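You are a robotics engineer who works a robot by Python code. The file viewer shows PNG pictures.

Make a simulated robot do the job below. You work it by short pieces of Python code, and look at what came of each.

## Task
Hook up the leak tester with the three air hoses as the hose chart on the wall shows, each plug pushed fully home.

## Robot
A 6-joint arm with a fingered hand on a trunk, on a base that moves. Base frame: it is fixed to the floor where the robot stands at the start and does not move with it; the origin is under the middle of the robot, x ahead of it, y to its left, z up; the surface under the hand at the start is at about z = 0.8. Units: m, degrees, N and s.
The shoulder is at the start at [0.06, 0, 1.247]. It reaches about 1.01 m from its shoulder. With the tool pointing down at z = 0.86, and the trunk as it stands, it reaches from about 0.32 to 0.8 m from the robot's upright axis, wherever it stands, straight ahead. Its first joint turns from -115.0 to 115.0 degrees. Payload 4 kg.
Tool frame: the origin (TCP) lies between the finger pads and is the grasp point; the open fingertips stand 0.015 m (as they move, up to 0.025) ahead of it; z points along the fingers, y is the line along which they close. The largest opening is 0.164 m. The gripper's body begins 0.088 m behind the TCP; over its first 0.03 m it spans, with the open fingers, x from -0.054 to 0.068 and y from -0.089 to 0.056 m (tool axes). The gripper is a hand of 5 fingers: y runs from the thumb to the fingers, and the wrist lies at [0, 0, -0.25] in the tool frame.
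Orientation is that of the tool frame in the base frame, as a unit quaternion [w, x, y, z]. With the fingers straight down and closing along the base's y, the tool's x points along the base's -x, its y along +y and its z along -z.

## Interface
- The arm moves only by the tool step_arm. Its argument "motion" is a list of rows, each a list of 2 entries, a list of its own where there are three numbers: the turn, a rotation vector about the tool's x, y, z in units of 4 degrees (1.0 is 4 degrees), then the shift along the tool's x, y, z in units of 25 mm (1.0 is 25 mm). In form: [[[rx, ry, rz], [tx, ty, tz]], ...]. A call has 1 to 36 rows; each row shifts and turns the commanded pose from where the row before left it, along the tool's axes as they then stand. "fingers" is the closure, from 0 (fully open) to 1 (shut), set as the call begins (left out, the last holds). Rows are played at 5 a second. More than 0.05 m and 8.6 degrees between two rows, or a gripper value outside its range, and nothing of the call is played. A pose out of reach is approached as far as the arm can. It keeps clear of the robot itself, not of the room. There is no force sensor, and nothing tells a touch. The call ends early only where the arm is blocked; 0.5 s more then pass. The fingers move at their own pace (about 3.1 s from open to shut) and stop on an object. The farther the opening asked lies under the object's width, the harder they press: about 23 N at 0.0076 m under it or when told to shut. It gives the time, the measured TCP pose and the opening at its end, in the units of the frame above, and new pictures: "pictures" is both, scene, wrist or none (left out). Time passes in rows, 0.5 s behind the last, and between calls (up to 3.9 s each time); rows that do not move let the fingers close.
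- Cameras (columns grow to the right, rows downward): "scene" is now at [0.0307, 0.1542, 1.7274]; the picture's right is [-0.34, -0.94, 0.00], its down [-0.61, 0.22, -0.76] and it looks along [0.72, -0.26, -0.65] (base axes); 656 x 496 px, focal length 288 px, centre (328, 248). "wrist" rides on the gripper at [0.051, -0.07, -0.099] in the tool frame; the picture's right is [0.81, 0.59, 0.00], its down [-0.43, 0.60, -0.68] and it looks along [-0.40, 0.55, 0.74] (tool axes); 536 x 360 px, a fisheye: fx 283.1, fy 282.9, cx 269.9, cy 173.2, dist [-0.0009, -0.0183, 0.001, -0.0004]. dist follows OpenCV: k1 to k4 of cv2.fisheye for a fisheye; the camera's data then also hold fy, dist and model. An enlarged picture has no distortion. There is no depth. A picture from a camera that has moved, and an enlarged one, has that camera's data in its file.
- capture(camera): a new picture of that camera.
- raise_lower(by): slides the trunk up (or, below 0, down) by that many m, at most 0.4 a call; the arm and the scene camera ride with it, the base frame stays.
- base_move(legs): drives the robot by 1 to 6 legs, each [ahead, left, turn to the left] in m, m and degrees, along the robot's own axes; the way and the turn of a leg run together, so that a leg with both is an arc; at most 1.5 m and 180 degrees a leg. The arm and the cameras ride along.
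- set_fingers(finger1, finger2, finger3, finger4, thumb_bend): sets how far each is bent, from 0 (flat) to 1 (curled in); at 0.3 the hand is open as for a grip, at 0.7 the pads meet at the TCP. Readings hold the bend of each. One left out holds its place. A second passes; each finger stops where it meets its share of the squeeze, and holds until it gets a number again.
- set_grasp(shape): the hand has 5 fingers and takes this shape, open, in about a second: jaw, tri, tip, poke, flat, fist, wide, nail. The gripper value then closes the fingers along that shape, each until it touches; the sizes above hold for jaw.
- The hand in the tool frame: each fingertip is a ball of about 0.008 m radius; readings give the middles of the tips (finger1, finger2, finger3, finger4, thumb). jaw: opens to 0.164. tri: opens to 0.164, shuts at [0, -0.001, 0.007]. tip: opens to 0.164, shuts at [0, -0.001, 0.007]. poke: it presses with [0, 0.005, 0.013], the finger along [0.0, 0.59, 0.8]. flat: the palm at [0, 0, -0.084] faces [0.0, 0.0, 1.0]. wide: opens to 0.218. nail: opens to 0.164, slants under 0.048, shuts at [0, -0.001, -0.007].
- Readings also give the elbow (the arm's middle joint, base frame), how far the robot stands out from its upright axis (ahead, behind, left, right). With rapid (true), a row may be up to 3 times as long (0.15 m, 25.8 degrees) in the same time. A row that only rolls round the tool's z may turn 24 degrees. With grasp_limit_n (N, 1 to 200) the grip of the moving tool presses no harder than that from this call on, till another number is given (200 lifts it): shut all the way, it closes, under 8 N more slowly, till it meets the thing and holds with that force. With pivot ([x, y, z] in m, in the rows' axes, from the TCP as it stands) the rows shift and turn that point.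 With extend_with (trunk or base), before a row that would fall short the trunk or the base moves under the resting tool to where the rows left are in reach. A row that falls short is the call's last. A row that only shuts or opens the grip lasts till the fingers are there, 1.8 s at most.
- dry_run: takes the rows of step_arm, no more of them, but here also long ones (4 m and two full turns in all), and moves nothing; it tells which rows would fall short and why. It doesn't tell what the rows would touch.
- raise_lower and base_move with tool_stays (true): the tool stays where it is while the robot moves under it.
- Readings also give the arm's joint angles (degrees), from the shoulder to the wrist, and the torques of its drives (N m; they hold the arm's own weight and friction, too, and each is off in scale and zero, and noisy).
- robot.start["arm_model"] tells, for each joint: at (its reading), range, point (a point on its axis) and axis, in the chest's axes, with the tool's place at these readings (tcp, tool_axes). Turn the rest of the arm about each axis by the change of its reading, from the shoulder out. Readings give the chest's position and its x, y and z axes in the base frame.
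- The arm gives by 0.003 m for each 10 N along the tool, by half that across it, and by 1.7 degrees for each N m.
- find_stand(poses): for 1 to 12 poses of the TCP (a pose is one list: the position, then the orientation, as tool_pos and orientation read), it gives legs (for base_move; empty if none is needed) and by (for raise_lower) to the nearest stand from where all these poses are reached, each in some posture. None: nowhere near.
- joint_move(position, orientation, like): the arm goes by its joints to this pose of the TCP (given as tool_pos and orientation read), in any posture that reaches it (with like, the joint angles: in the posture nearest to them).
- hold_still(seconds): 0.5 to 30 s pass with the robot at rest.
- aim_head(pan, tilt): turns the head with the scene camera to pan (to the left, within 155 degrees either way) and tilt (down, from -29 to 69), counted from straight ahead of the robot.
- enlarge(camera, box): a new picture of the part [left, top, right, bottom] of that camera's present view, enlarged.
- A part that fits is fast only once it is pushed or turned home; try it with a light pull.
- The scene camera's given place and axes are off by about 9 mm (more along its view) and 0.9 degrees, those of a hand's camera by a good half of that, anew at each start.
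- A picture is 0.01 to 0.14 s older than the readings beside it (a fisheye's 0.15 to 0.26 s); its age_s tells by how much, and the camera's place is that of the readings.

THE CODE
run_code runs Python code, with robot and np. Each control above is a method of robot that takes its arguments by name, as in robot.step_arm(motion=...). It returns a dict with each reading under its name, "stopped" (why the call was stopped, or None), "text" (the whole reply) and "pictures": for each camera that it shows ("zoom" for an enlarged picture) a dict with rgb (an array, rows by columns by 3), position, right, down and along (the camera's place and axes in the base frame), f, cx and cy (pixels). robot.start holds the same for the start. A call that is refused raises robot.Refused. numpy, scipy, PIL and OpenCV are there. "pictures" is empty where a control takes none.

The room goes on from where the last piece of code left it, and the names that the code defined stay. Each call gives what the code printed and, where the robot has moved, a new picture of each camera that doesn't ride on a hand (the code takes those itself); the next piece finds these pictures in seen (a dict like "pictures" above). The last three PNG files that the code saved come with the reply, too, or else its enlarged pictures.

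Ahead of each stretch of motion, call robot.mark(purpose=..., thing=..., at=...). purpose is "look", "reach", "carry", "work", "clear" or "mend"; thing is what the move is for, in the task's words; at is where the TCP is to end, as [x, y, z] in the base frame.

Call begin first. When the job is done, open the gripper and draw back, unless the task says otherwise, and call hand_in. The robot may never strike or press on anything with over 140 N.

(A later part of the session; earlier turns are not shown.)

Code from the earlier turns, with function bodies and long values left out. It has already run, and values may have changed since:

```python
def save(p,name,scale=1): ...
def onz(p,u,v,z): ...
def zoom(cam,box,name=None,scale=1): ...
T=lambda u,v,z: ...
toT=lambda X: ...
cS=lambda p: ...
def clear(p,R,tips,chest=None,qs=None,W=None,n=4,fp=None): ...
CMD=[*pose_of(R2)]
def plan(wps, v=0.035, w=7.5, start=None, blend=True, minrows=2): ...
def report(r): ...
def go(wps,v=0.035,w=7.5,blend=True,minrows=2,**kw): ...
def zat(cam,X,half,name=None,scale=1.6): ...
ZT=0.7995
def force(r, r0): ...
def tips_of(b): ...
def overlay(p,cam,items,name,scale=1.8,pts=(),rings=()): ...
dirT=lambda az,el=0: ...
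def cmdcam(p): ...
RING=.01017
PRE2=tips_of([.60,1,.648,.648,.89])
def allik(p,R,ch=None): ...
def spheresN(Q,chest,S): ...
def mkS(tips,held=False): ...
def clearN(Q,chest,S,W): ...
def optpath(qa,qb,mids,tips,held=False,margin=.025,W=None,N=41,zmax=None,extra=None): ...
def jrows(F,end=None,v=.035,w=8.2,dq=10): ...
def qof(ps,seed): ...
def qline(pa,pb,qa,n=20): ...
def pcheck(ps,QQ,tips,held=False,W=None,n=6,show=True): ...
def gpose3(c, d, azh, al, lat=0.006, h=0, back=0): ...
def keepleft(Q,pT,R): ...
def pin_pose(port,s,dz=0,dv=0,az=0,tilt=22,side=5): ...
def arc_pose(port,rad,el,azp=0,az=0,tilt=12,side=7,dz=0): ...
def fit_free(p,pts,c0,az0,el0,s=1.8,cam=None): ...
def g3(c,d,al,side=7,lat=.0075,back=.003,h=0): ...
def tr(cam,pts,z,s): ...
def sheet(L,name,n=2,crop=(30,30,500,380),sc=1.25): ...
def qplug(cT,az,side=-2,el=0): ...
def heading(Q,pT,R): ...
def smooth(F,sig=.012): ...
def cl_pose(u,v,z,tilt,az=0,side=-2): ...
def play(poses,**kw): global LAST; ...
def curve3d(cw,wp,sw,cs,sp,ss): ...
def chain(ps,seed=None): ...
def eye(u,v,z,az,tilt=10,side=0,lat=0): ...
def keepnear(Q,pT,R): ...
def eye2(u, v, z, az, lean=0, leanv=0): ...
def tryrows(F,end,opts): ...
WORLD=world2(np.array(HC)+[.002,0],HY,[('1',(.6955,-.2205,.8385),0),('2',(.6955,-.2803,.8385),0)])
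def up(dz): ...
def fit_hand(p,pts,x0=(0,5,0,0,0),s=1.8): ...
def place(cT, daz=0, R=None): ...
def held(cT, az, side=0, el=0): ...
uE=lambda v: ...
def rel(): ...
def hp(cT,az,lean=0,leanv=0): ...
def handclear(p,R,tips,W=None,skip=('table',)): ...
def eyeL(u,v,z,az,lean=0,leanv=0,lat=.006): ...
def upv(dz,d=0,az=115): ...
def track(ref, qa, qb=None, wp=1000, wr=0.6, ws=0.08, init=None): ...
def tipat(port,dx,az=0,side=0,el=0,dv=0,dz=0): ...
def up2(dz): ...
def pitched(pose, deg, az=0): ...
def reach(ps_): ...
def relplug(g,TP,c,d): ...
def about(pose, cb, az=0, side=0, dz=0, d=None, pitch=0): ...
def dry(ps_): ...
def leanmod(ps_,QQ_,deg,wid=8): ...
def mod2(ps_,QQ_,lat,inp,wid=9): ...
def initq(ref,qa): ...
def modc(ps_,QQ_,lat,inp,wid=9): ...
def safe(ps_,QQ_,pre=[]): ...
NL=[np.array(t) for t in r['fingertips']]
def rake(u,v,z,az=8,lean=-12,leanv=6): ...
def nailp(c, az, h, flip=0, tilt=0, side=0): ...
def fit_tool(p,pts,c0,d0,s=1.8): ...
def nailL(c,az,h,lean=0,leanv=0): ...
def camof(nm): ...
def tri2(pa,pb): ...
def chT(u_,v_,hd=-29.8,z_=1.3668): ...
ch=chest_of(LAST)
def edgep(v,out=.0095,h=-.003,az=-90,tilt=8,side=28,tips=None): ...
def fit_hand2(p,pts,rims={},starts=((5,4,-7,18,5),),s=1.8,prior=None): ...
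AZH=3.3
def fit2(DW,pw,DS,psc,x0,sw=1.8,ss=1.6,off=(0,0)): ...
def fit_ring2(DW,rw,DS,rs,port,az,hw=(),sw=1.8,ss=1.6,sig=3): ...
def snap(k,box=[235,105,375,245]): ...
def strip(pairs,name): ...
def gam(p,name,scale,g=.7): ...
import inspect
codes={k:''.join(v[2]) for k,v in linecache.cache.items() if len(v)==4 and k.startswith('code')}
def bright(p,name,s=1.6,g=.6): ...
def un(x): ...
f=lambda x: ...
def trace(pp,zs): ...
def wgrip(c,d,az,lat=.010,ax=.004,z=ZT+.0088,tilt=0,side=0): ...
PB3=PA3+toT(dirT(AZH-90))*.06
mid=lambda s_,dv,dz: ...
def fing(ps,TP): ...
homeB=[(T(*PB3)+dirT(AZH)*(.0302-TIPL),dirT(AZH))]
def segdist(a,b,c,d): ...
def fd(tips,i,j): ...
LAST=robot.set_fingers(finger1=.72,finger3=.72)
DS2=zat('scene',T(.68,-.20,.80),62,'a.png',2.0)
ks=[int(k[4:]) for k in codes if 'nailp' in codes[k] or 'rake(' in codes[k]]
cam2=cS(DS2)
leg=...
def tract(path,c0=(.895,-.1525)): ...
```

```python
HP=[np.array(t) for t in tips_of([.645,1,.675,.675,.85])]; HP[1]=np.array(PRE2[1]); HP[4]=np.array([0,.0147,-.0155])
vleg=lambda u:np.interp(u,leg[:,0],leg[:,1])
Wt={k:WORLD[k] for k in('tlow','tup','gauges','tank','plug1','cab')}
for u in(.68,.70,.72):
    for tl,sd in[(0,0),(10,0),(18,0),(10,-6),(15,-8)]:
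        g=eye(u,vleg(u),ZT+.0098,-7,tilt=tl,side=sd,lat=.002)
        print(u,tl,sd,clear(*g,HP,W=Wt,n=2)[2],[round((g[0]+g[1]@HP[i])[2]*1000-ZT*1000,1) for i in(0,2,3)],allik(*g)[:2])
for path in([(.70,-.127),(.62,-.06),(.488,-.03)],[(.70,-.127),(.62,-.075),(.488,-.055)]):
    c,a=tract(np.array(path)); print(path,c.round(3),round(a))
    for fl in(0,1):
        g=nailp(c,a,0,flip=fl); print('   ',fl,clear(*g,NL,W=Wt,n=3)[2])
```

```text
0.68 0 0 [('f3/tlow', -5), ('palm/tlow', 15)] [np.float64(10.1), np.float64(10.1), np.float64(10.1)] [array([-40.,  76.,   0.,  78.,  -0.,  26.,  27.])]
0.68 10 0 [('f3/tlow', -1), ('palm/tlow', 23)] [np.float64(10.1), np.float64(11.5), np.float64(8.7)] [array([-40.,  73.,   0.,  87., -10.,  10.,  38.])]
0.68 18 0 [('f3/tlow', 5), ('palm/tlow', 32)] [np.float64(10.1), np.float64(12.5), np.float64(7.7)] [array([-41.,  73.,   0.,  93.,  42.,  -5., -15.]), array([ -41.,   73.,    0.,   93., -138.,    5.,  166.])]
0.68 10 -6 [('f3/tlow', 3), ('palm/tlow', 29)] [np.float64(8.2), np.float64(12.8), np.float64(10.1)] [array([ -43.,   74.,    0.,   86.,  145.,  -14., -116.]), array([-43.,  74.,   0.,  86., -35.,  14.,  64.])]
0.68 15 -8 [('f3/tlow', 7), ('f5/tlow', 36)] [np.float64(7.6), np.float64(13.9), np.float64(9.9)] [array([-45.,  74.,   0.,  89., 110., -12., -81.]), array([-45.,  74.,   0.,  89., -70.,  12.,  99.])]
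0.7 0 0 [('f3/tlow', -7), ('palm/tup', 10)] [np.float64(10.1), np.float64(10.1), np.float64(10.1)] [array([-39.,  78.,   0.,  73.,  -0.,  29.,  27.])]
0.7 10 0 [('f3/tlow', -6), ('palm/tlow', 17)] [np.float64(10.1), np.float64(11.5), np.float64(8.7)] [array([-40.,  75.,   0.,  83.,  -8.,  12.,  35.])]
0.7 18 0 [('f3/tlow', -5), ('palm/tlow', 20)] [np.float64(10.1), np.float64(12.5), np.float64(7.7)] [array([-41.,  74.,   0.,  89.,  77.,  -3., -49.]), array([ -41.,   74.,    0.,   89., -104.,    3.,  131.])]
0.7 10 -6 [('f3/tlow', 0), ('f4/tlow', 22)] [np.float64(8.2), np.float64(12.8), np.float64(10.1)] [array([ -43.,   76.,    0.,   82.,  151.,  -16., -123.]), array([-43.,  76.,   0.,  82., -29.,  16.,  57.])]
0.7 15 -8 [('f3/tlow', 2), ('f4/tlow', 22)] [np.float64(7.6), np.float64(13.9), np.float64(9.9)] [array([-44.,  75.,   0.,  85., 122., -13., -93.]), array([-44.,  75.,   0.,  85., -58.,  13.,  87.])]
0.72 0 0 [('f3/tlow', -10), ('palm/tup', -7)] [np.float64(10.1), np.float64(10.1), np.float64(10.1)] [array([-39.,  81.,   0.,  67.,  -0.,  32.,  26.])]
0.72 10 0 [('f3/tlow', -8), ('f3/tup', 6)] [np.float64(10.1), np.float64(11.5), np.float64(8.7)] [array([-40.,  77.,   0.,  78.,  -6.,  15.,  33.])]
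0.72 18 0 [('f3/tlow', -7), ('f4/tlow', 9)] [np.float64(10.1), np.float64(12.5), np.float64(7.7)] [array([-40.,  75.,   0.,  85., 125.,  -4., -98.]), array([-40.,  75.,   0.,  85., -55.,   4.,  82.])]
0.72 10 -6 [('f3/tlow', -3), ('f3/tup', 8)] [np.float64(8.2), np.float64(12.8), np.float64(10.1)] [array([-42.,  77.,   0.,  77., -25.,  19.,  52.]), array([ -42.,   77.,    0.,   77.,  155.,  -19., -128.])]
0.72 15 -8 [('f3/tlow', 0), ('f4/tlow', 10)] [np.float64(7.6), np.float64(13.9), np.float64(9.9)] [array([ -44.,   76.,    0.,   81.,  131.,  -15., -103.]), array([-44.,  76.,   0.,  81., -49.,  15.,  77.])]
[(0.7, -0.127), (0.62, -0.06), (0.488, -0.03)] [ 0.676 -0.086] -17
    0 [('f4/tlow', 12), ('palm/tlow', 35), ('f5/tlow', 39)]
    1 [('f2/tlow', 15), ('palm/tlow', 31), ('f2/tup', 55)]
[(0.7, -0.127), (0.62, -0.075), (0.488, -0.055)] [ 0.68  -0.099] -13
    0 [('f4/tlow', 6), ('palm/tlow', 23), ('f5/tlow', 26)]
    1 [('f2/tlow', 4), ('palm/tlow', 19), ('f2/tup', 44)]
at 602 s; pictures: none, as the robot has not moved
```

```python
for az_,tl,sd,u in[(8,5,-3,.685),(8,4,-3,.68),(12,4,-3,.685),(12,4,-3,.69)]:
    g=eye(u,vleg(u),ZT+.0098,az_,tilt=tl,side=sd,lat=.004)
    print(az_,tl,sd,u,clear(*g,HP,W=Wt,n=3)[2],[(round((toT(g[0]+g[1]@HP[i])[0]-u)*1000),round((toT(g[0]+g[1]@HP[i])[1]-vleg(toT(g[0]+g[1]@HP[i])[0]))*1000,1),round((g[0]+g[1]@HP[i])[2]*1000-ZT*1000,1)) for i in(0,2,3)],allik(*g)[:2])
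UP_=.685
gH=eye(UP_,vleg(UP_),ZT+.0102,10,tilt=4,side=-3,lat=.004); hov=(gH[0]+T(-.006,.003,.022),gH[1])
OPN=[np.array(t) for t in tips_of([.60,1,.645,.62,.85])]; OPN[1]=np.array(PRE2[1]); OPN[4]=np.array([0,.0147,-.0155])
p0_=tuple(CMD)
wps=[(p0_[0]+T(-.008,-.001,.024),p0_[1]),(p0_[0]+T(-.014,.02,.058),p0_[1]),eye(.45,-.36,.905,-5,tilt=18,side=-6),eye(.53,-.22,.90,3,tilt=8,side=-3),eye(.63,-.125,.865,8,tilt=4,side=-3),hov]
ref=plan(wps,v=.032,w=7.5); qa=np.array(LAST['joint angles']); qb=qof(hov,[-40,75,0,80,-10,22,20]); print(len(ref),qb.round(0))
init=np.linspace(qa,qb,len(ref)+1)[1:]
for i in range(len(ref)): s_=(i+1)/len(ref); init[i][4]=np.interp(s_,[0,.5,1],[qa[4],-10,qb[4]]); init[i][5]=np.interp(s_,[0,.5,1],[qa[5],-15,qb[5]]); init[i][6]=np.interp(s_,[0,.5,1],[qa[6],5,qb[6]])
ps,QQ=track(ref,qa,qb,init=init); print(QQ[::2].round(0))
ok=pcheck(ps,QQ,OPN)
ps2=safe(ps,QQ)
```

```text
8 5 -3 0.685 [('f3/tlow', 2), ('palm/tlow', 20), ('f4/tlow', 24)] [(-2, np.float64(15.4), np.float64(9.3)), (10, np.float64(-12.3), np.float64(11.6)), (-6, np.float64(-16.5), np.float64(10.2))] [array([-40.,  75.,   0.,  82.,  -8.,  18.,  20.])]
8 4 -3 0.68 [('f3/tlow', 3), ('palm/tlow', 21), ('f4/tlow', 29)] [(-2, np.float64(15.4), np.float64(9.3)), (10, np.float64(-12.3), np.float64(11.4)), (-6, np.float64(-16.5), np.float64(10.3))] [array([-41.,  75.,   0.,  82.,  -8.,  19.,  20.])]
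12 4 -3 0.685 [('f3/tlow', 4), ('palm/tlow', 18), ('f4/tlow', 22)] [(-3, np.float64(15.1), np.float64(9.3)), (11, np.float64(-11.5), np.float64(11.4)), (-5, np.float64(-16.7), np.float64(10.3))] [array([-40.,  75.,   0.,  81.,  -7.,  19.,  15.])]
12 4 -3 0.69 [('f3/tlow', 4), ('palm/tlow', 17), ('f4/tlow', 17)] [(-3, np.float64(15.1), np.float64(9.3)), (11, np.float64(-11.5), np.float64(11.4)), (-5, np.float64(-16.7), np.float64(10.3))] [array([-40.,  76.,   0.,  80.,  -7.,  20.,  15.])]
20 [-41.  71.   0.  85.  -8.  19.  18.]
max pos err mm 0.1 max rot err 2.0
[[ 20.  66.   0. 106. -79. -19.  55.]
 [ 19.  58.   0. 116. -70. -20.  46.]
 [ 11.  54.   0. 124. -45. -19.  24.]
 [  0.  52.   0. 130. -19. -21.   4.]
 [-12.  52.   0. 130.  -4. -17.  -2.]
 [-21.  52.   0. 126.  -1.  -9.   1.]
 [-29.  53.   0. 120.  -4.  -1.  10.]
 [-35.  58.   0. 110.  -9.   6.  19.]
 [-41.  63.   0.  99. -10.  14.  22.]
 [-41.  70.   0.  88.  -9.  18.  20.]]
20 rows [('f3/tlow', (2, 19)), ('f3/plugB', (4, 0)), ('f1/plugA', (13, 0)), ('f1/table', (23, 19)), ('f3/tup', (26, 19)), ('f3/head', (28, 5))]
qmin [-41.  52.   0.  85. -79. -21.  -2.] qmax [ 20.  71.   0. 131.  -1.  19.  55.]
[[0.44, -0.507, 0.85], [0.433, -0.46, 0.902], [0.447, -0.368, 0.91], [0.49, -0.286, 0.909], [0.54, -0.209, 0.903], [0.606, -0.147, 0.88], [0.671, -0.126, 0.844]]
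every row is in reach
crossing (2, [0.25, 0.5, 0.75, 1])
at 602 s; pictures: scene
```

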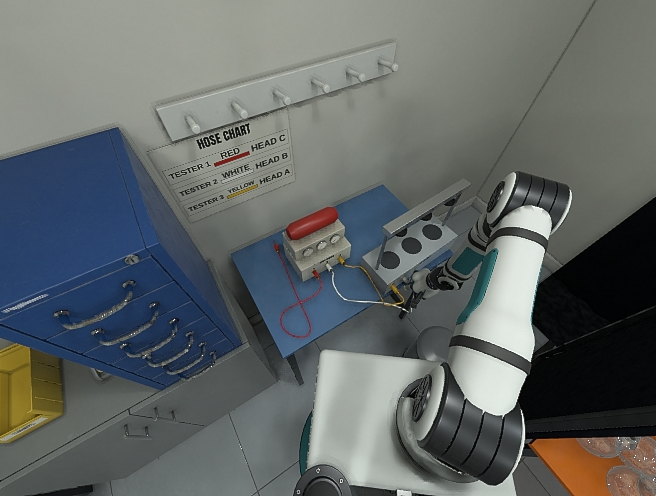

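```python
UP_=.679
gH=eye(UP_,vleg(UP_),ZT+.0102,10,tilt=4,side=-3,lat=.002); hov=(gH[0]+T(-.008,.006,.022),gH[1])
wps[-1]=hov; wps[-2]=eye(.625,-.125,.865,8,tilt=4,side=-3)
ref=plan(wps,v=.032,w=7.5); qb=qof(hov,qb); ps,QQ=track(ref,qa,qb,init=QQ if len(QQ)==len(ref) else QQ[np.linspace(0,len(QQ)-1,len(ref)).round().astype(int)])
ok=pcheck(ps,QQ,OPN,show=False); ps2=safe(ps,QQ); print(clear(*gH,HP,W=Wt,n=3)[2])
if ok and ps2:
    robot.mark(purpose='clear',thing='white plug in test head port B',at=ps2[3][0].tolist())
    LAST=robot.set_fingers(finger1=.60,finger3=.645); print(LAST['bend'])
    DW=zoom('wrist',[235,105,375,245]); overlay(DW,cmdcam(DW),homeB,'c.png',rings=[(T(*PB3),dirT(AZH),RING)])
    robot.mark(purpose='reach',thing='red hose, to draw its free plug forward',at=gH[0].tolist())
    r=play(ps2)
    LAST=robot.set_fingers(finger1=.645,finger3=.675,finger4=.675); print(LAST['bend'],LAST['fingertips']); report(LAST)
    DW=zoom('wrist',[155,15,395,255]); overlay(DW,cmdcam(DW),[],'a.png',pts=[T(u_,vleg(u_),ZT+.003) for u_ in np.arange(.64,.73,.01)])
    pw=robot.capture(camera='wrist')['pictures']['wrist']; save(pw,'b.png',2)
```

```text
max pos err mm 0.1 max rot err 2.0
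20 rows [('f3/plugB', (4, 0)), ('f3/tlow', (8, 18)), ('f1/plugA', (13, 0)), ('f1/table', (23, 19)), ('f3/head', (29, 5)), ('f3/tup', (36, 19))]
qmin [-41.  52.   0.  87. -79. -21.  -2.] qmax [ 20.  71.   0. 131.  -1.  18.  55.]
every row is in reach
crossing (2, [0.25, 0.5, 0.75])
[('f3/tlow', 6), ('palm/tlow', 23), ('f4/tlow', 30)]
[0.61, 1.0, 0.64, 0.62, 0.84]
t 608.5 stop None T [ 0.6718 -0.1212  0.8393] err(mm,T) [ 1.  -0.9  0.7] rot [-0.2 -0.3 -0.1] w 0.0246 q [-41.2, 70.3, 0.0, 87.6, -8.8, 17.6, 19.8] tau [1.12, -25.73, 2.08, -5.94, 0.07, 0.09, -0.2]
[0.64, 1.0, 0.67, 0.67, 0.85] [[0.0187, -0.0061, 0.0076], [-0.0124, -0.0173, -0.0468], [-0.0083, 0.0108, 0.0061], [-0.0138, -0.0039, 0.0069], [0.0006, 0.0134, -0.0141]]
t 609.8 stop None T [ 0.6718 -0.1211  0.8393] err(mm,T) [ 1.  -0.8  0.7] rot [-0.2 -0.3 -0.1] w 0.0206 q [-41.2, 70.3, 0.0, 87.6, -8.8, 17.6, 19.8] tau [1.18, -25.81, 2.06, -5.82, 0.11, 0.1, -0.27]
at 610 s; pictures: scene, c.png, a.png, b.png
```

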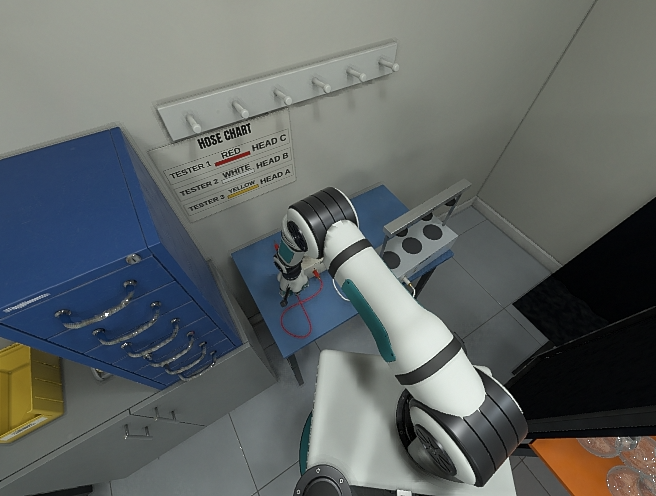

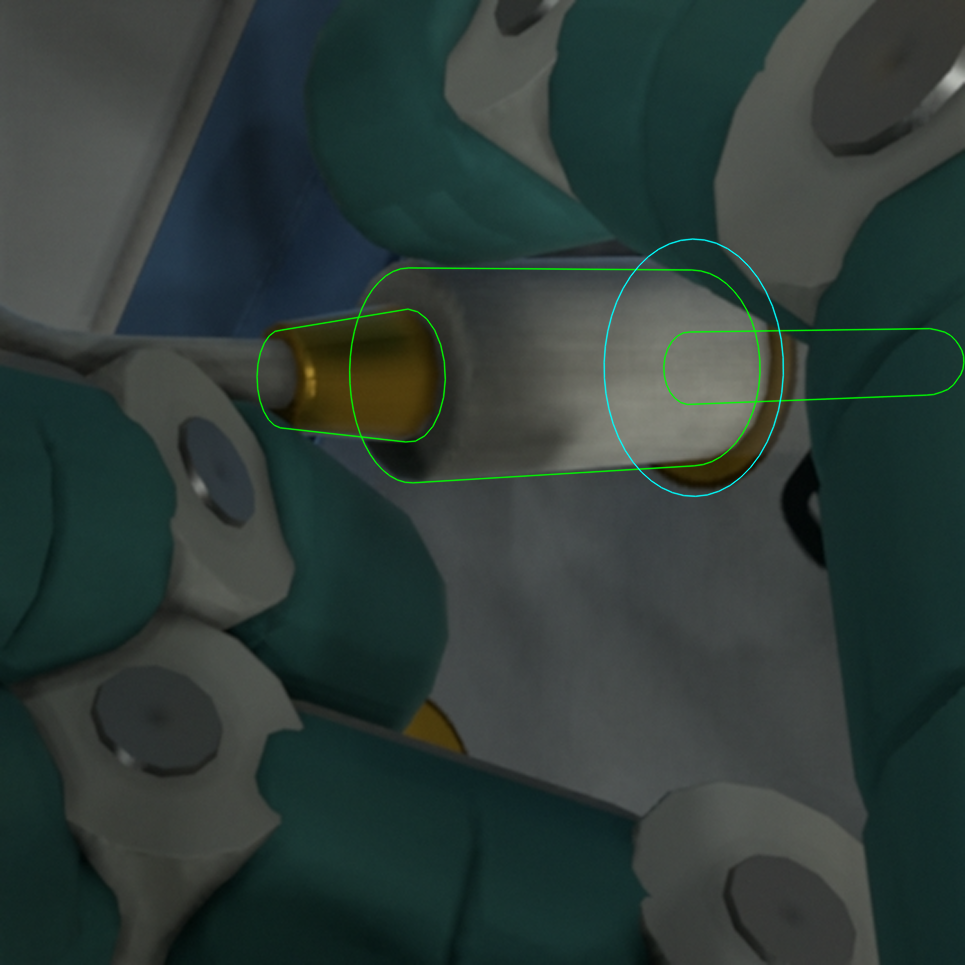

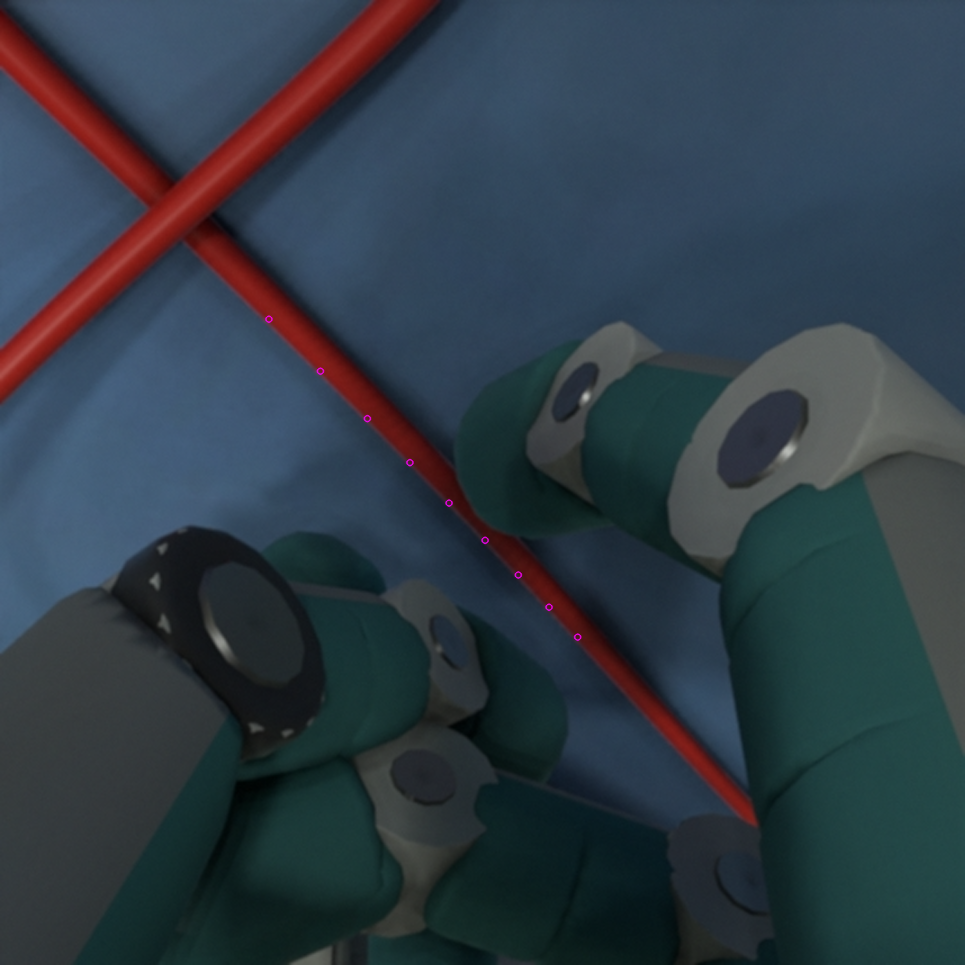

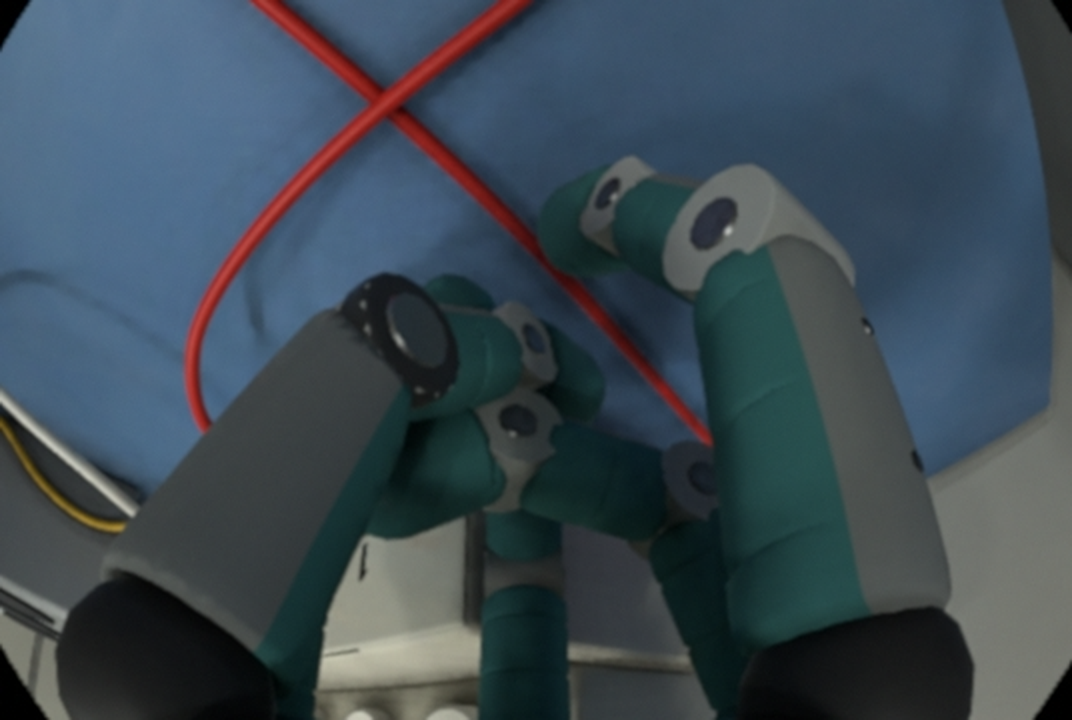

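```python
vH=vleg(UP_)+.002
gH=eye(UP_,vH,ZT+.0098,10,tilt=4,side=-3,lat=.002)
r0=LAST
r=go([(gH[0]+T(-.001,0,.009),gH[1]),gH],v=.007); print(force(r,r0))
LAST=robot.set_fingers(finger1=.70,finger3=.70,finger4=.70); print(LAST['bend'],LAST['fingertips']); report(LAST); print(force(LAST,r0))
DW=zoom('wrist',[205,85,365,245],'a.png',1.8)
wps=[eye(.65,-.10,ZT+.0100,0,tilt=0,side=-1),eye(.615,-.062,ZT+.0100,-12,tilt=-3),eye(.55,-.04,ZT+.0100,-15,tilt=-8),eye(.489,-.025,ZT+.0102,-15,tilt=-13)]
ps=plan(wps,v=.014,w=4); QQ=chain(ps); ok=pcheck(ps,QQ,[np.array(t) for t in LAST['fingertips']]); print(QQ[::2].round(0))
```

```text
t 611.4 stop None T [ 0.679  -0.1242  0.8177] err(mm,T) [0.2 0.1 1.5] rot [-0.2 -0.3 -0.1] w 0.0196 q [-40.8, 74.1, 0.0, 83.3, -8.3, 18.0, 18.9] tau [1.91, -25.1, 2.05, -5.03, 0.16, 0.14, -0.3]
[-0.2 -1.  -1.5]
[0.68, 1.0, 0.69, 0.69, 0.87] [[0.0107, -0.0037, 0.0064], [-0.0116, -0.0166, -0.0473], [-0.0036, 0.008, 0.0072], [-0.0091, -0.0036, 0.0074], [0.0002, 0.0138, -0.0137]]
t 612.7 stop None T [ 0.6786 -0.1246  0.8174] err(mm,T) [-0.2 -0.2  1.2] rot [-0.2 -0.3 -0. ] w 0.0153 q [-40.8, 74.2, 0.0, 83.3, -8.6, 18.0, 19.1] tau [1.25, -25.28, 2.03, -5.45, 0.16, 0.09, -0.24]
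[ 0.   0.  -1.1]
18 rows [('f3/table', (0, 17)), ('f3/tlow', (12, 0)), ('palm/tup', (38, 0)), ('palm/gauges', (50, 0)), ('f4/plug1', (50, 0)), ('cam/cab', (57, 12))]
qmin [-51.  69.   0.  83.  -7.  19.  19.] qmax [-41.  74.   0. 102.  18.  22.  36.]
[[0.676, -0.122, 0.816], [0.648, -0.098, 0.816], [0.62, -0.068, 0.816], [0.583, -0.051, 0.816], [0.544, -0.039, 0.816], [0.504, -0.029, 0.816]]
every row is in reach
[[-41.  74.   0.  83.  -7.  19.  19.]
 [-42.  74.   0.  84.  -4.  21.  24.]
 [-44.  73.   0.  86.  -1.  22.  29.]
 [-46.  73.   0.  88.   2.  22.  35.]
 [-47.  72.   0.  91.   5.  21.  36.]
 [-48.  71.   0.  94.   8.  21.  35.]
 [-49.  70.   0.  97.  11.  21.  34.]
 [-50.  70.   0. 100.  14.  21.  32.]
 [-51.  69.   0. 102.  18.  21.  29.]]
at 613 s; pictures: scene, a.png
```

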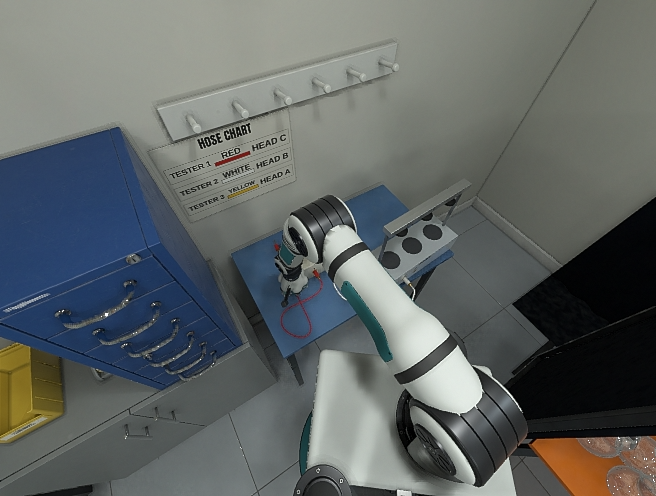

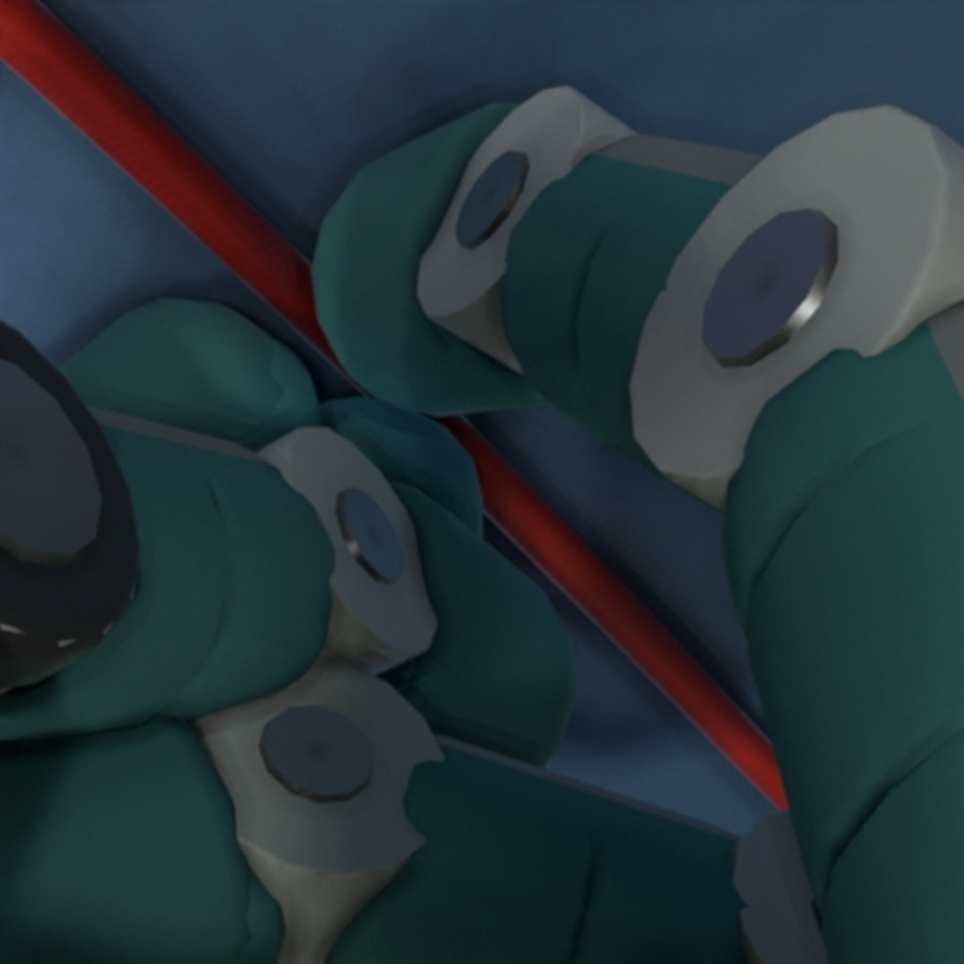

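```python
zz=ZT+.0080
g0=eye(UP_,vH,zz,10,tilt=4,side=-3,lat=.002)
wps=[eye(.65,-.10,zz,0,tilt=1,side=-1),eye(.615,-.062,zz,-12,tilt=0),eye(.55,-.04,zz,-15,tilt=-3),eye(.489,-.025,zz+.0003,-15,tilt=-7)]
ps=[g0]+plan(wps,v=.014,w=4,start=g0); QQ=chain(ps); print(QQ[-1].round(0))
robot.mark(purpose='work',thing='red hose: draw its free plug forward',at=ps[-1][0].tolist())
r=play(ps[:7]); print(r['bend'],force(r,r0))
DW=zoom('wrist',[205,85,365,245],'a.png',1.8)
DS=zat('scene',T(.78,-.11,.80),45,'b.png',1.6)
```

```text
[-53.  68.   0. 107.  18.  12.  30.]
t 614.5 stop None T [ 0.6308 -0.079   0.8161] err(mm,T) [ 1.8 -1.9  1.8] rot [ 0.1 -0.2  0.2] w 0.0158 q [-45.2, 72.0, 0.0, 89.2, -1.5, 18.1, 33.9] tau [0.73, -20.53, 2.15, -3.06, 0.33, 0.81, -0.25]
[0.69, 1.0, 0.68, 0.7, 0.85] [-2.8  0.8 -7.2]
at 615 s; pictures: scene, a.png, b.png
```

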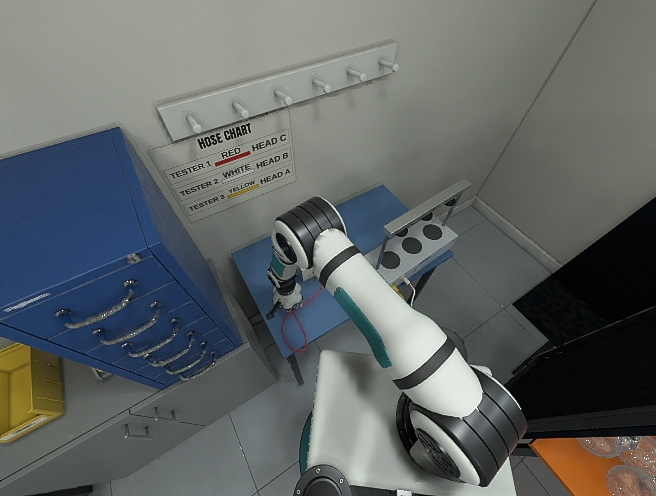

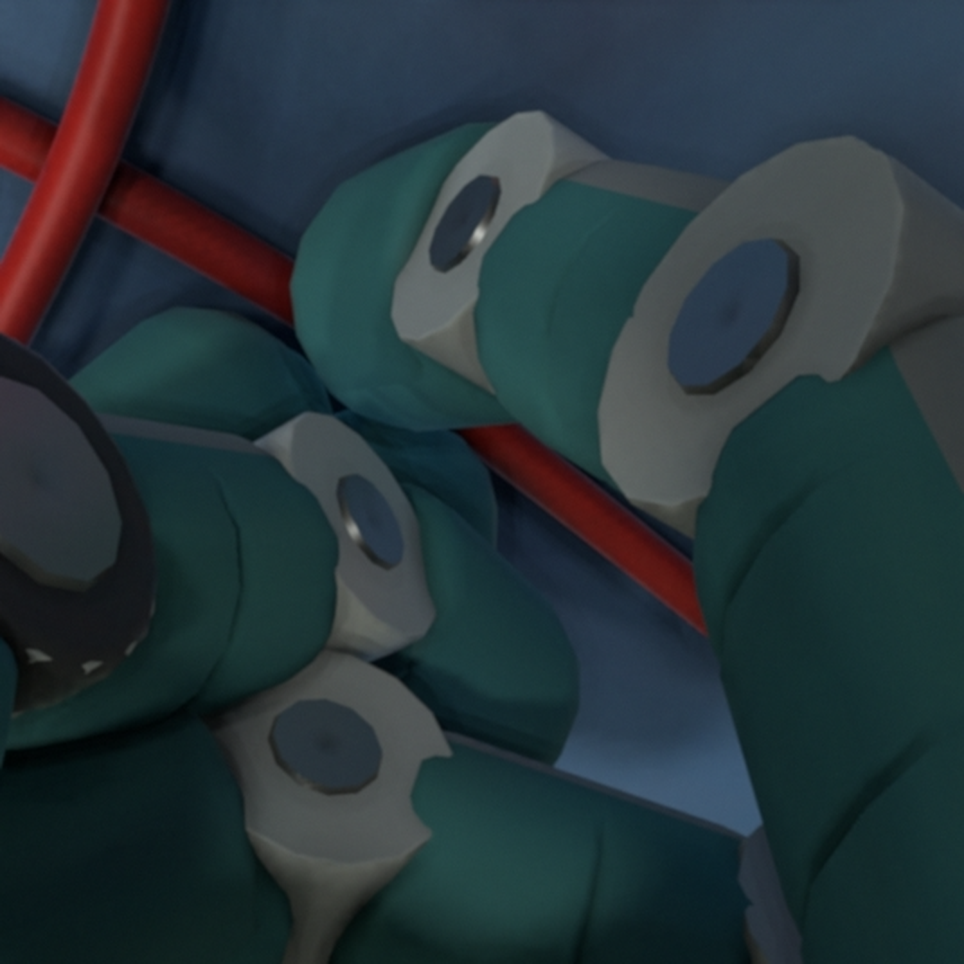

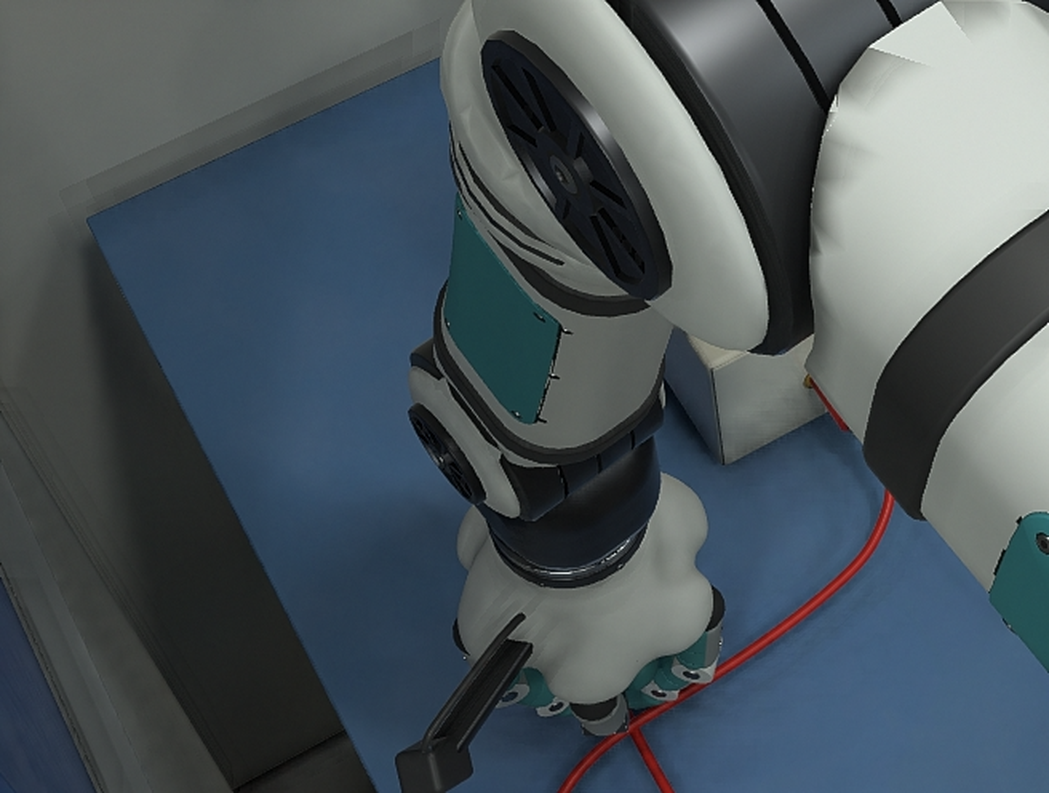

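```python
zz=ZT+.0087
rest=plan([eye(.60,-.056,zz,-13,tilt=-1),eye(.55,-.04,zz,-15,tilt=-3),eye(.491,-.026,zz+.0003,-15,tilt=-7)],v=.014,w=4)
r=play(rest); print(r['bend'],force(r,r0))
pw=robot.capture(camera='wrist')['pictures']['wrist']; save(pw,'a.png',2)
DS=zat('scene',T(.62,-.08,.80),70,'b.png',1.6)
```

```text
t 617.6 stop None T [ 0.4927 -0.0262  0.8167] err(mm,T) [0.9 0.  1.5] rot [ 0.1 -0.2 -0.1] w 0.0159 q [-52.7, 67.7, 0.0, 107.0, 17.8, 11.7, 30.5] tau [1.38, -20.77, 2.11, -2.06, 0.24, 0.53, -0.29]
[0.69, 1.0, 0.7, 0.69, 0.85] [-3.5 -1.8 -8.6]
at 618 s; pictures: scene, a.png, b.png
```

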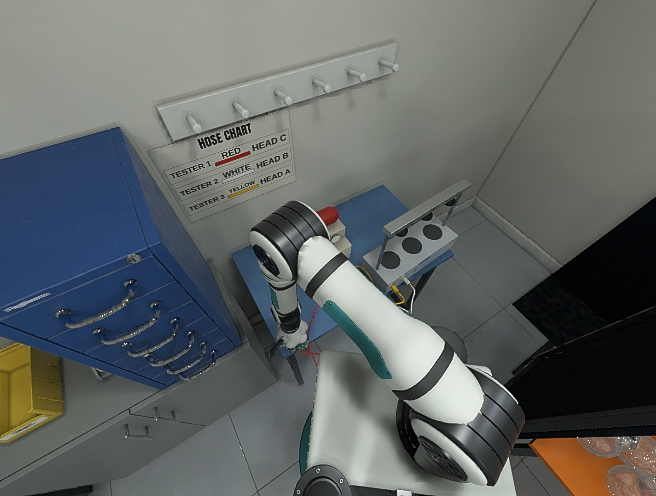

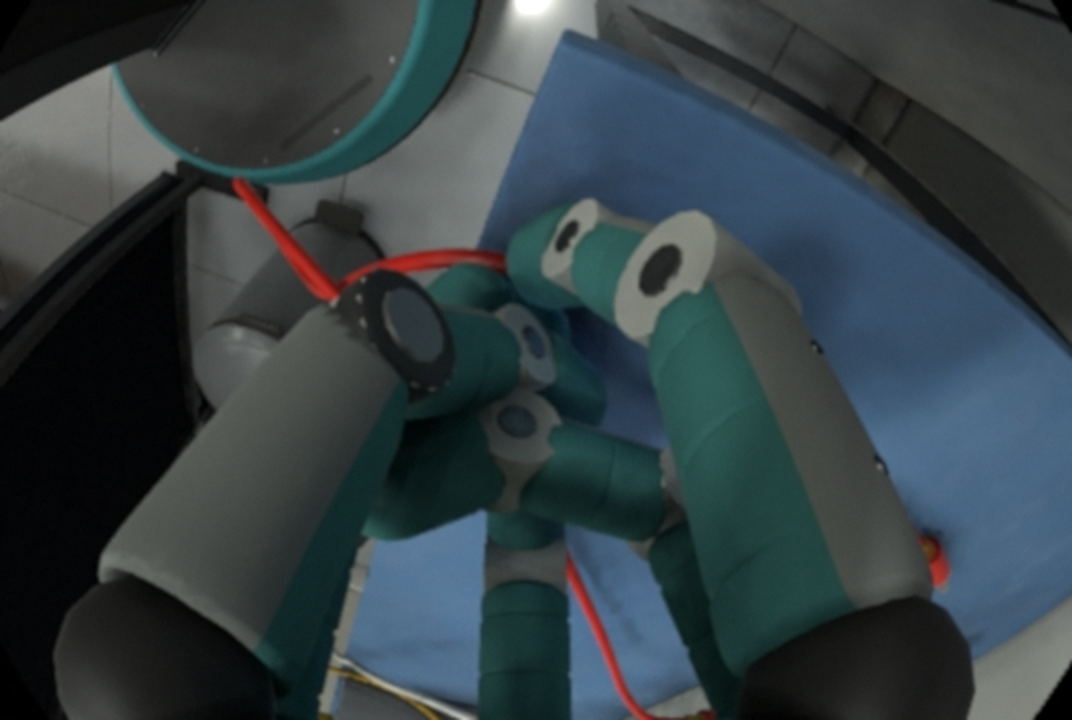

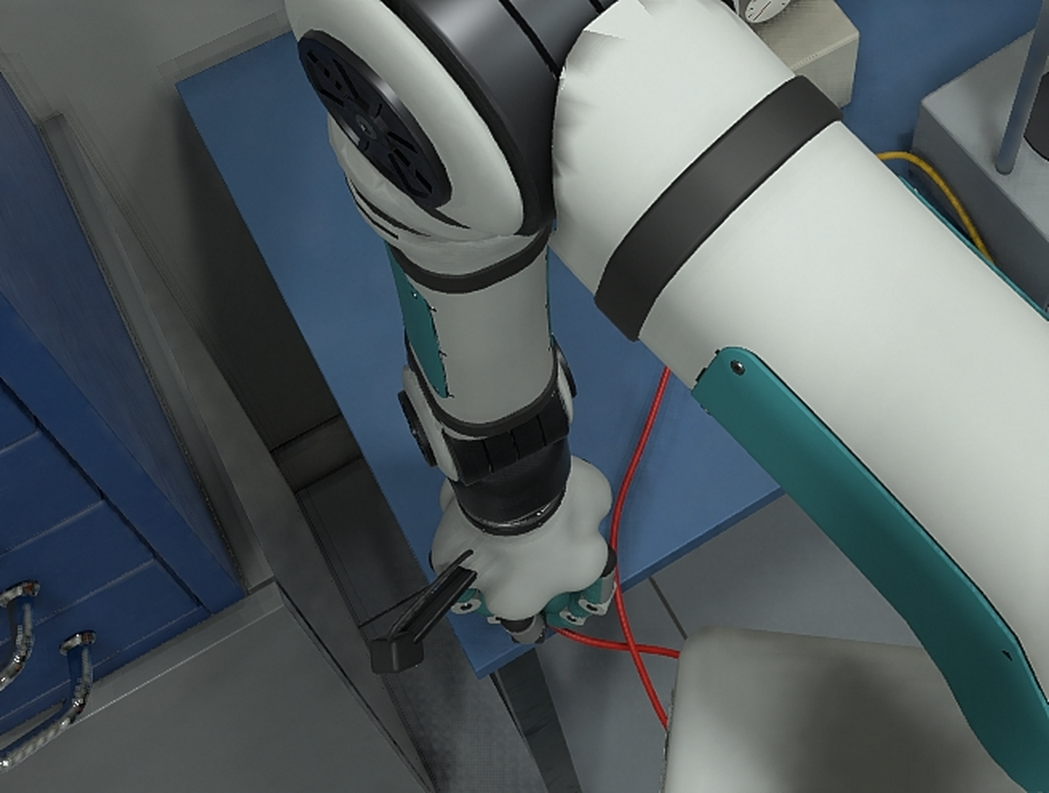

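```python
DW=zoom('wrist',[420,235,510,325],'a.png',1.6)
cw=cmdcam(pw) 
for px in[(930,548),(940,580),(575,565),(620,690),(430,260),(345,287)]:
    print(px,toT(onz(cw,px[0]/2,px[1]/2,ZT+.008)).round(3))
```

```text
(930, 548) [ 0.681 -0.065  0.808]
(940, 580) [ 0.718 -0.084  0.808]
(575, 565) [ 0.548 -0.125  0.808]
(620, 690) [ 0.639 -0.26   0.808]
(430, 260) [ 0.468 -0.024  0.808]
(345, 287) [ 0.45  -0.039  0.808]
at 618 s; pictures: a.png
```

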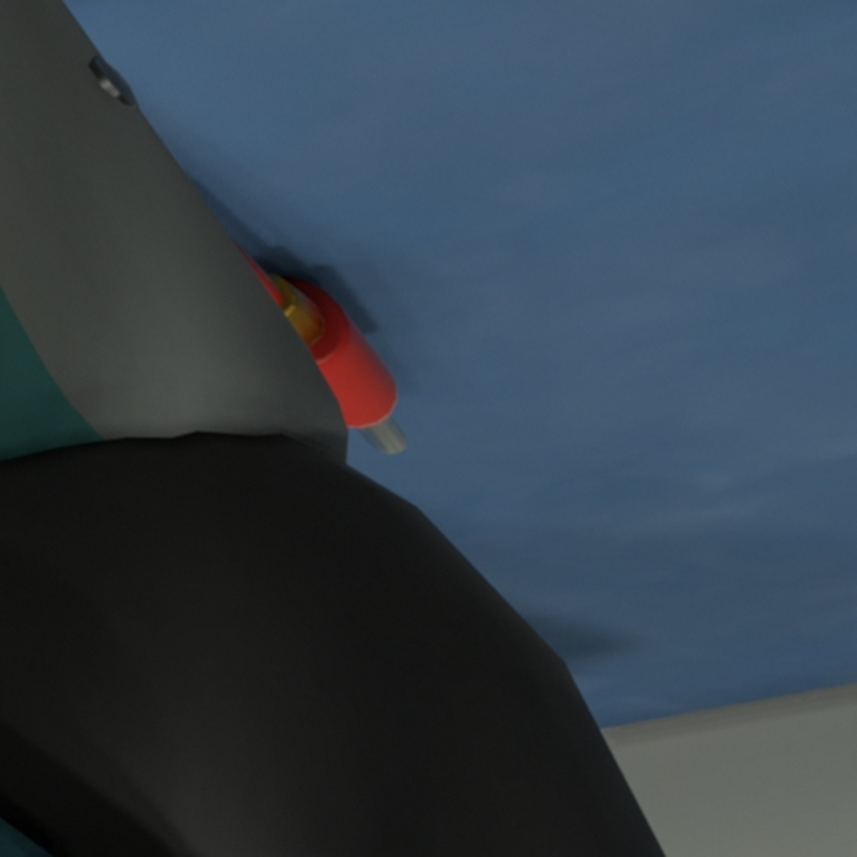

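```python
cR,aR=np.array([.70,-.075]),-22.
top=nailp((.672,-.06),aR,.078)
p0_=tuple(CMD)
ps=plan([(p0_[0]+T(.004,-.002,.025),p0_[1]),eye(.56,-.04,.865,25,tilt=-4),top],v=.025,w=8.2); QQ=chain(ps); ok=pcheck(ps,QQ,HP); print(QQ[::2].round(0))
NO=[NL[0],np.array([.053,.073,.007]),np.array([-.053,.073,.007]),NL[3],np.array([0,-.09,.007])]
print(clear(*top,NO,ch,QQ[-1],n=5)[2])
if ok:
    robot.mark(purpose='reach',thing='free plug of the red hose',at=nailp(cR,aR,0)[0].tolist())
    LAST=robot.set_fingers(finger1=.64); print(LAST['bend'])
    r=play(ps)
    LAST=robot.set_grasp(shape='nail'); print(LAST['bend'],LAST['fingertips']); report(LAST)
    pw=robot.capture(camera='wrist')['pictures']['wrist']; save(pw,'a.png',2)
    DS=zat('scene',T(.56,-.08,.80),70,'b.png',1.6)
```

```text
16 rows [('f3/table', (7, 0)), ('cam/cab', (76, 1)), ('f4/tlow', (78, 13)), ('palm/tup', (84, 15)), ('palm/tank', (101, 15)), ('palm/gauges', (105, 15))]
qmin [-53.  62.   0.  85.  -3.  12. -59.] qmax [-46.  67.   0. 108.  17.  28.  33.]
[[0.493, -0.027, 0.822], [0.52, -0.033, 0.852], [0.558, -0.039, 0.87], [0.601, -0.046, 0.874], [0.644, -0.053, 0.876], [0.673, -0.058, 0.878]]
every row is in reach
[[-53.  67.   0. 107.  17.  12.  31.]
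 [-52.  64.   0. 108.  10.  15.  30.]
 [-52.  63.   0. 105.   3.  17.  21.]
 [-51.  62.   0. 103.  -2.  19.  10.]
 [-50.  63.   0.  99.  -3.  21.  -6.]
 [-49.  64.   0.  95.  -2.  23. -23.]
 [-48.  65.   0.  90.  -1.  25. -41.]
 [-47.  67.   0.  86.  -0.  27. -57.]]
[('f4/tlow', 30), ('f4/tup', 34), ('f5/tlow', 58), ('f5/table', 63), ('f3/table', 63)]
[0.64, 1.0, 0.7, 0.69, 0.86]
t 622.8 stop None T [ 0.6735 -0.0588  0.8777] err(mm,T) [ 0.7 -0.6  0.2] rot [-0.2 -0.2 -0.2] w 0.0212 q [-46.5, 66.7, 0.0, 85.9, -0.4, 27.2, -58.8] tau [1.01, -25.73, 2.09, -6.63, 0.05, 0.09, -0.21]
[0.0, 0.72, 0.69, 0.0, 0.58] [[0.1132, -0.0362, -0.011], [0.0097, 0.0133, -0.0092], [-0.0119, 0.0169, -0.0068], [-0.1115, -0.0361, -0.0102], [0.0006, -0.0213, -0.0065]]
t 623.7 stop None T [ 0.6735 -0.0588  0.8777] err(mm,T) [ 0.7 -0.6  0.2] rot [-0.2 -0.2 -0.2] w 0.0232 q [-46.5, 66.7, 0.0, 85.9, -0.4, 27.2, -58.7] tau [1.16, -26.15, 1.98, -6.55, 0.13, 0.14, -0.25]
at 625 s; pictures: scene, a.png, b.png
```

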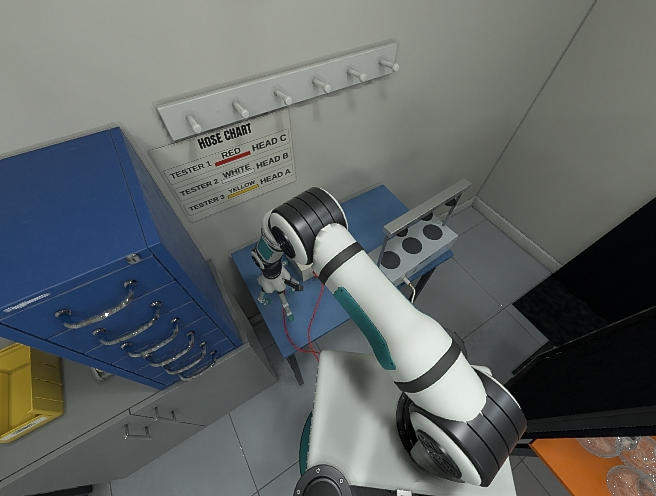

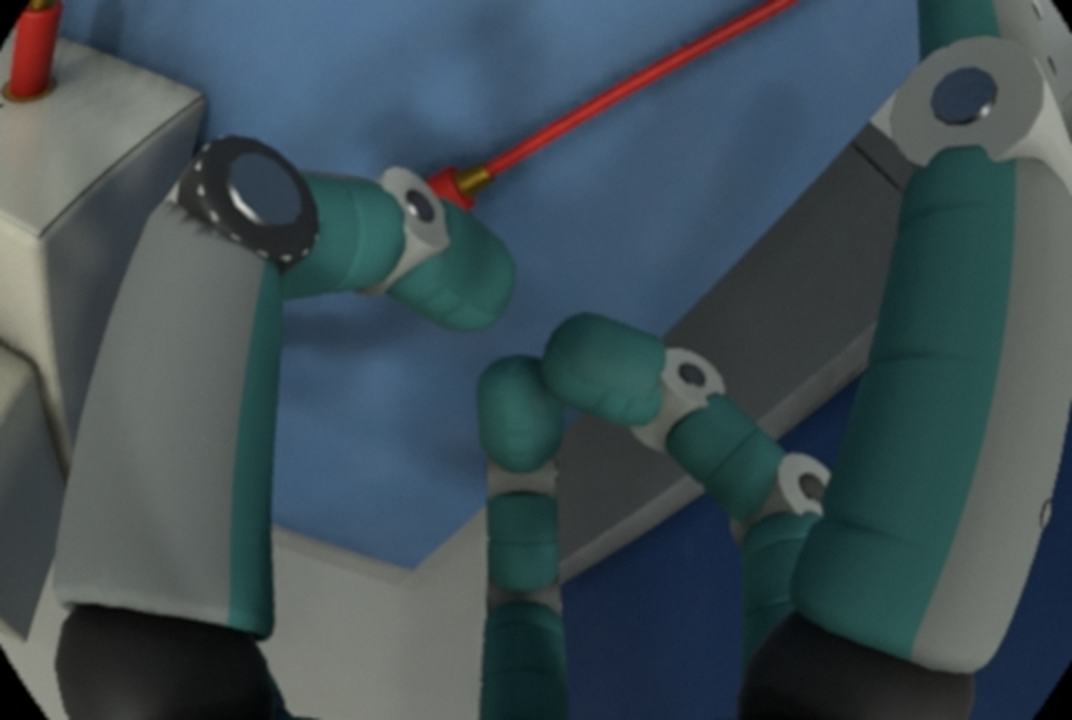

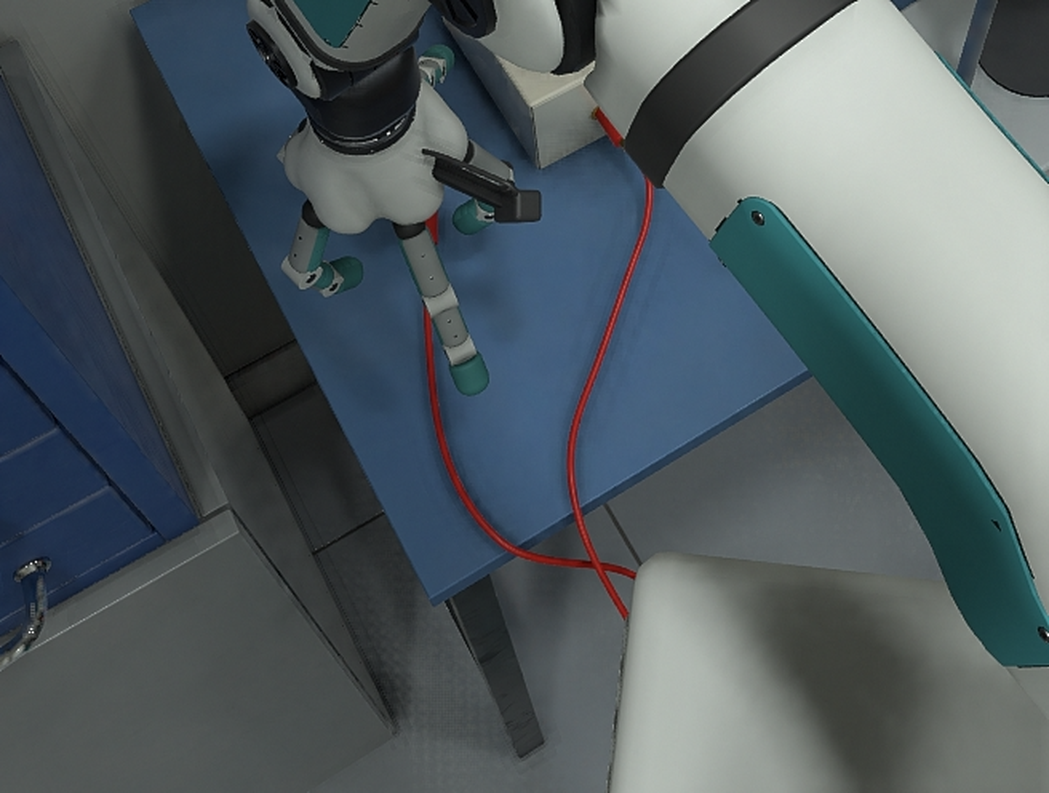

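```python
DW=zoom('wrist',[160,40,290,170],'a.png',1.8)
```

```text
at 626 s; pictures: a.png
```

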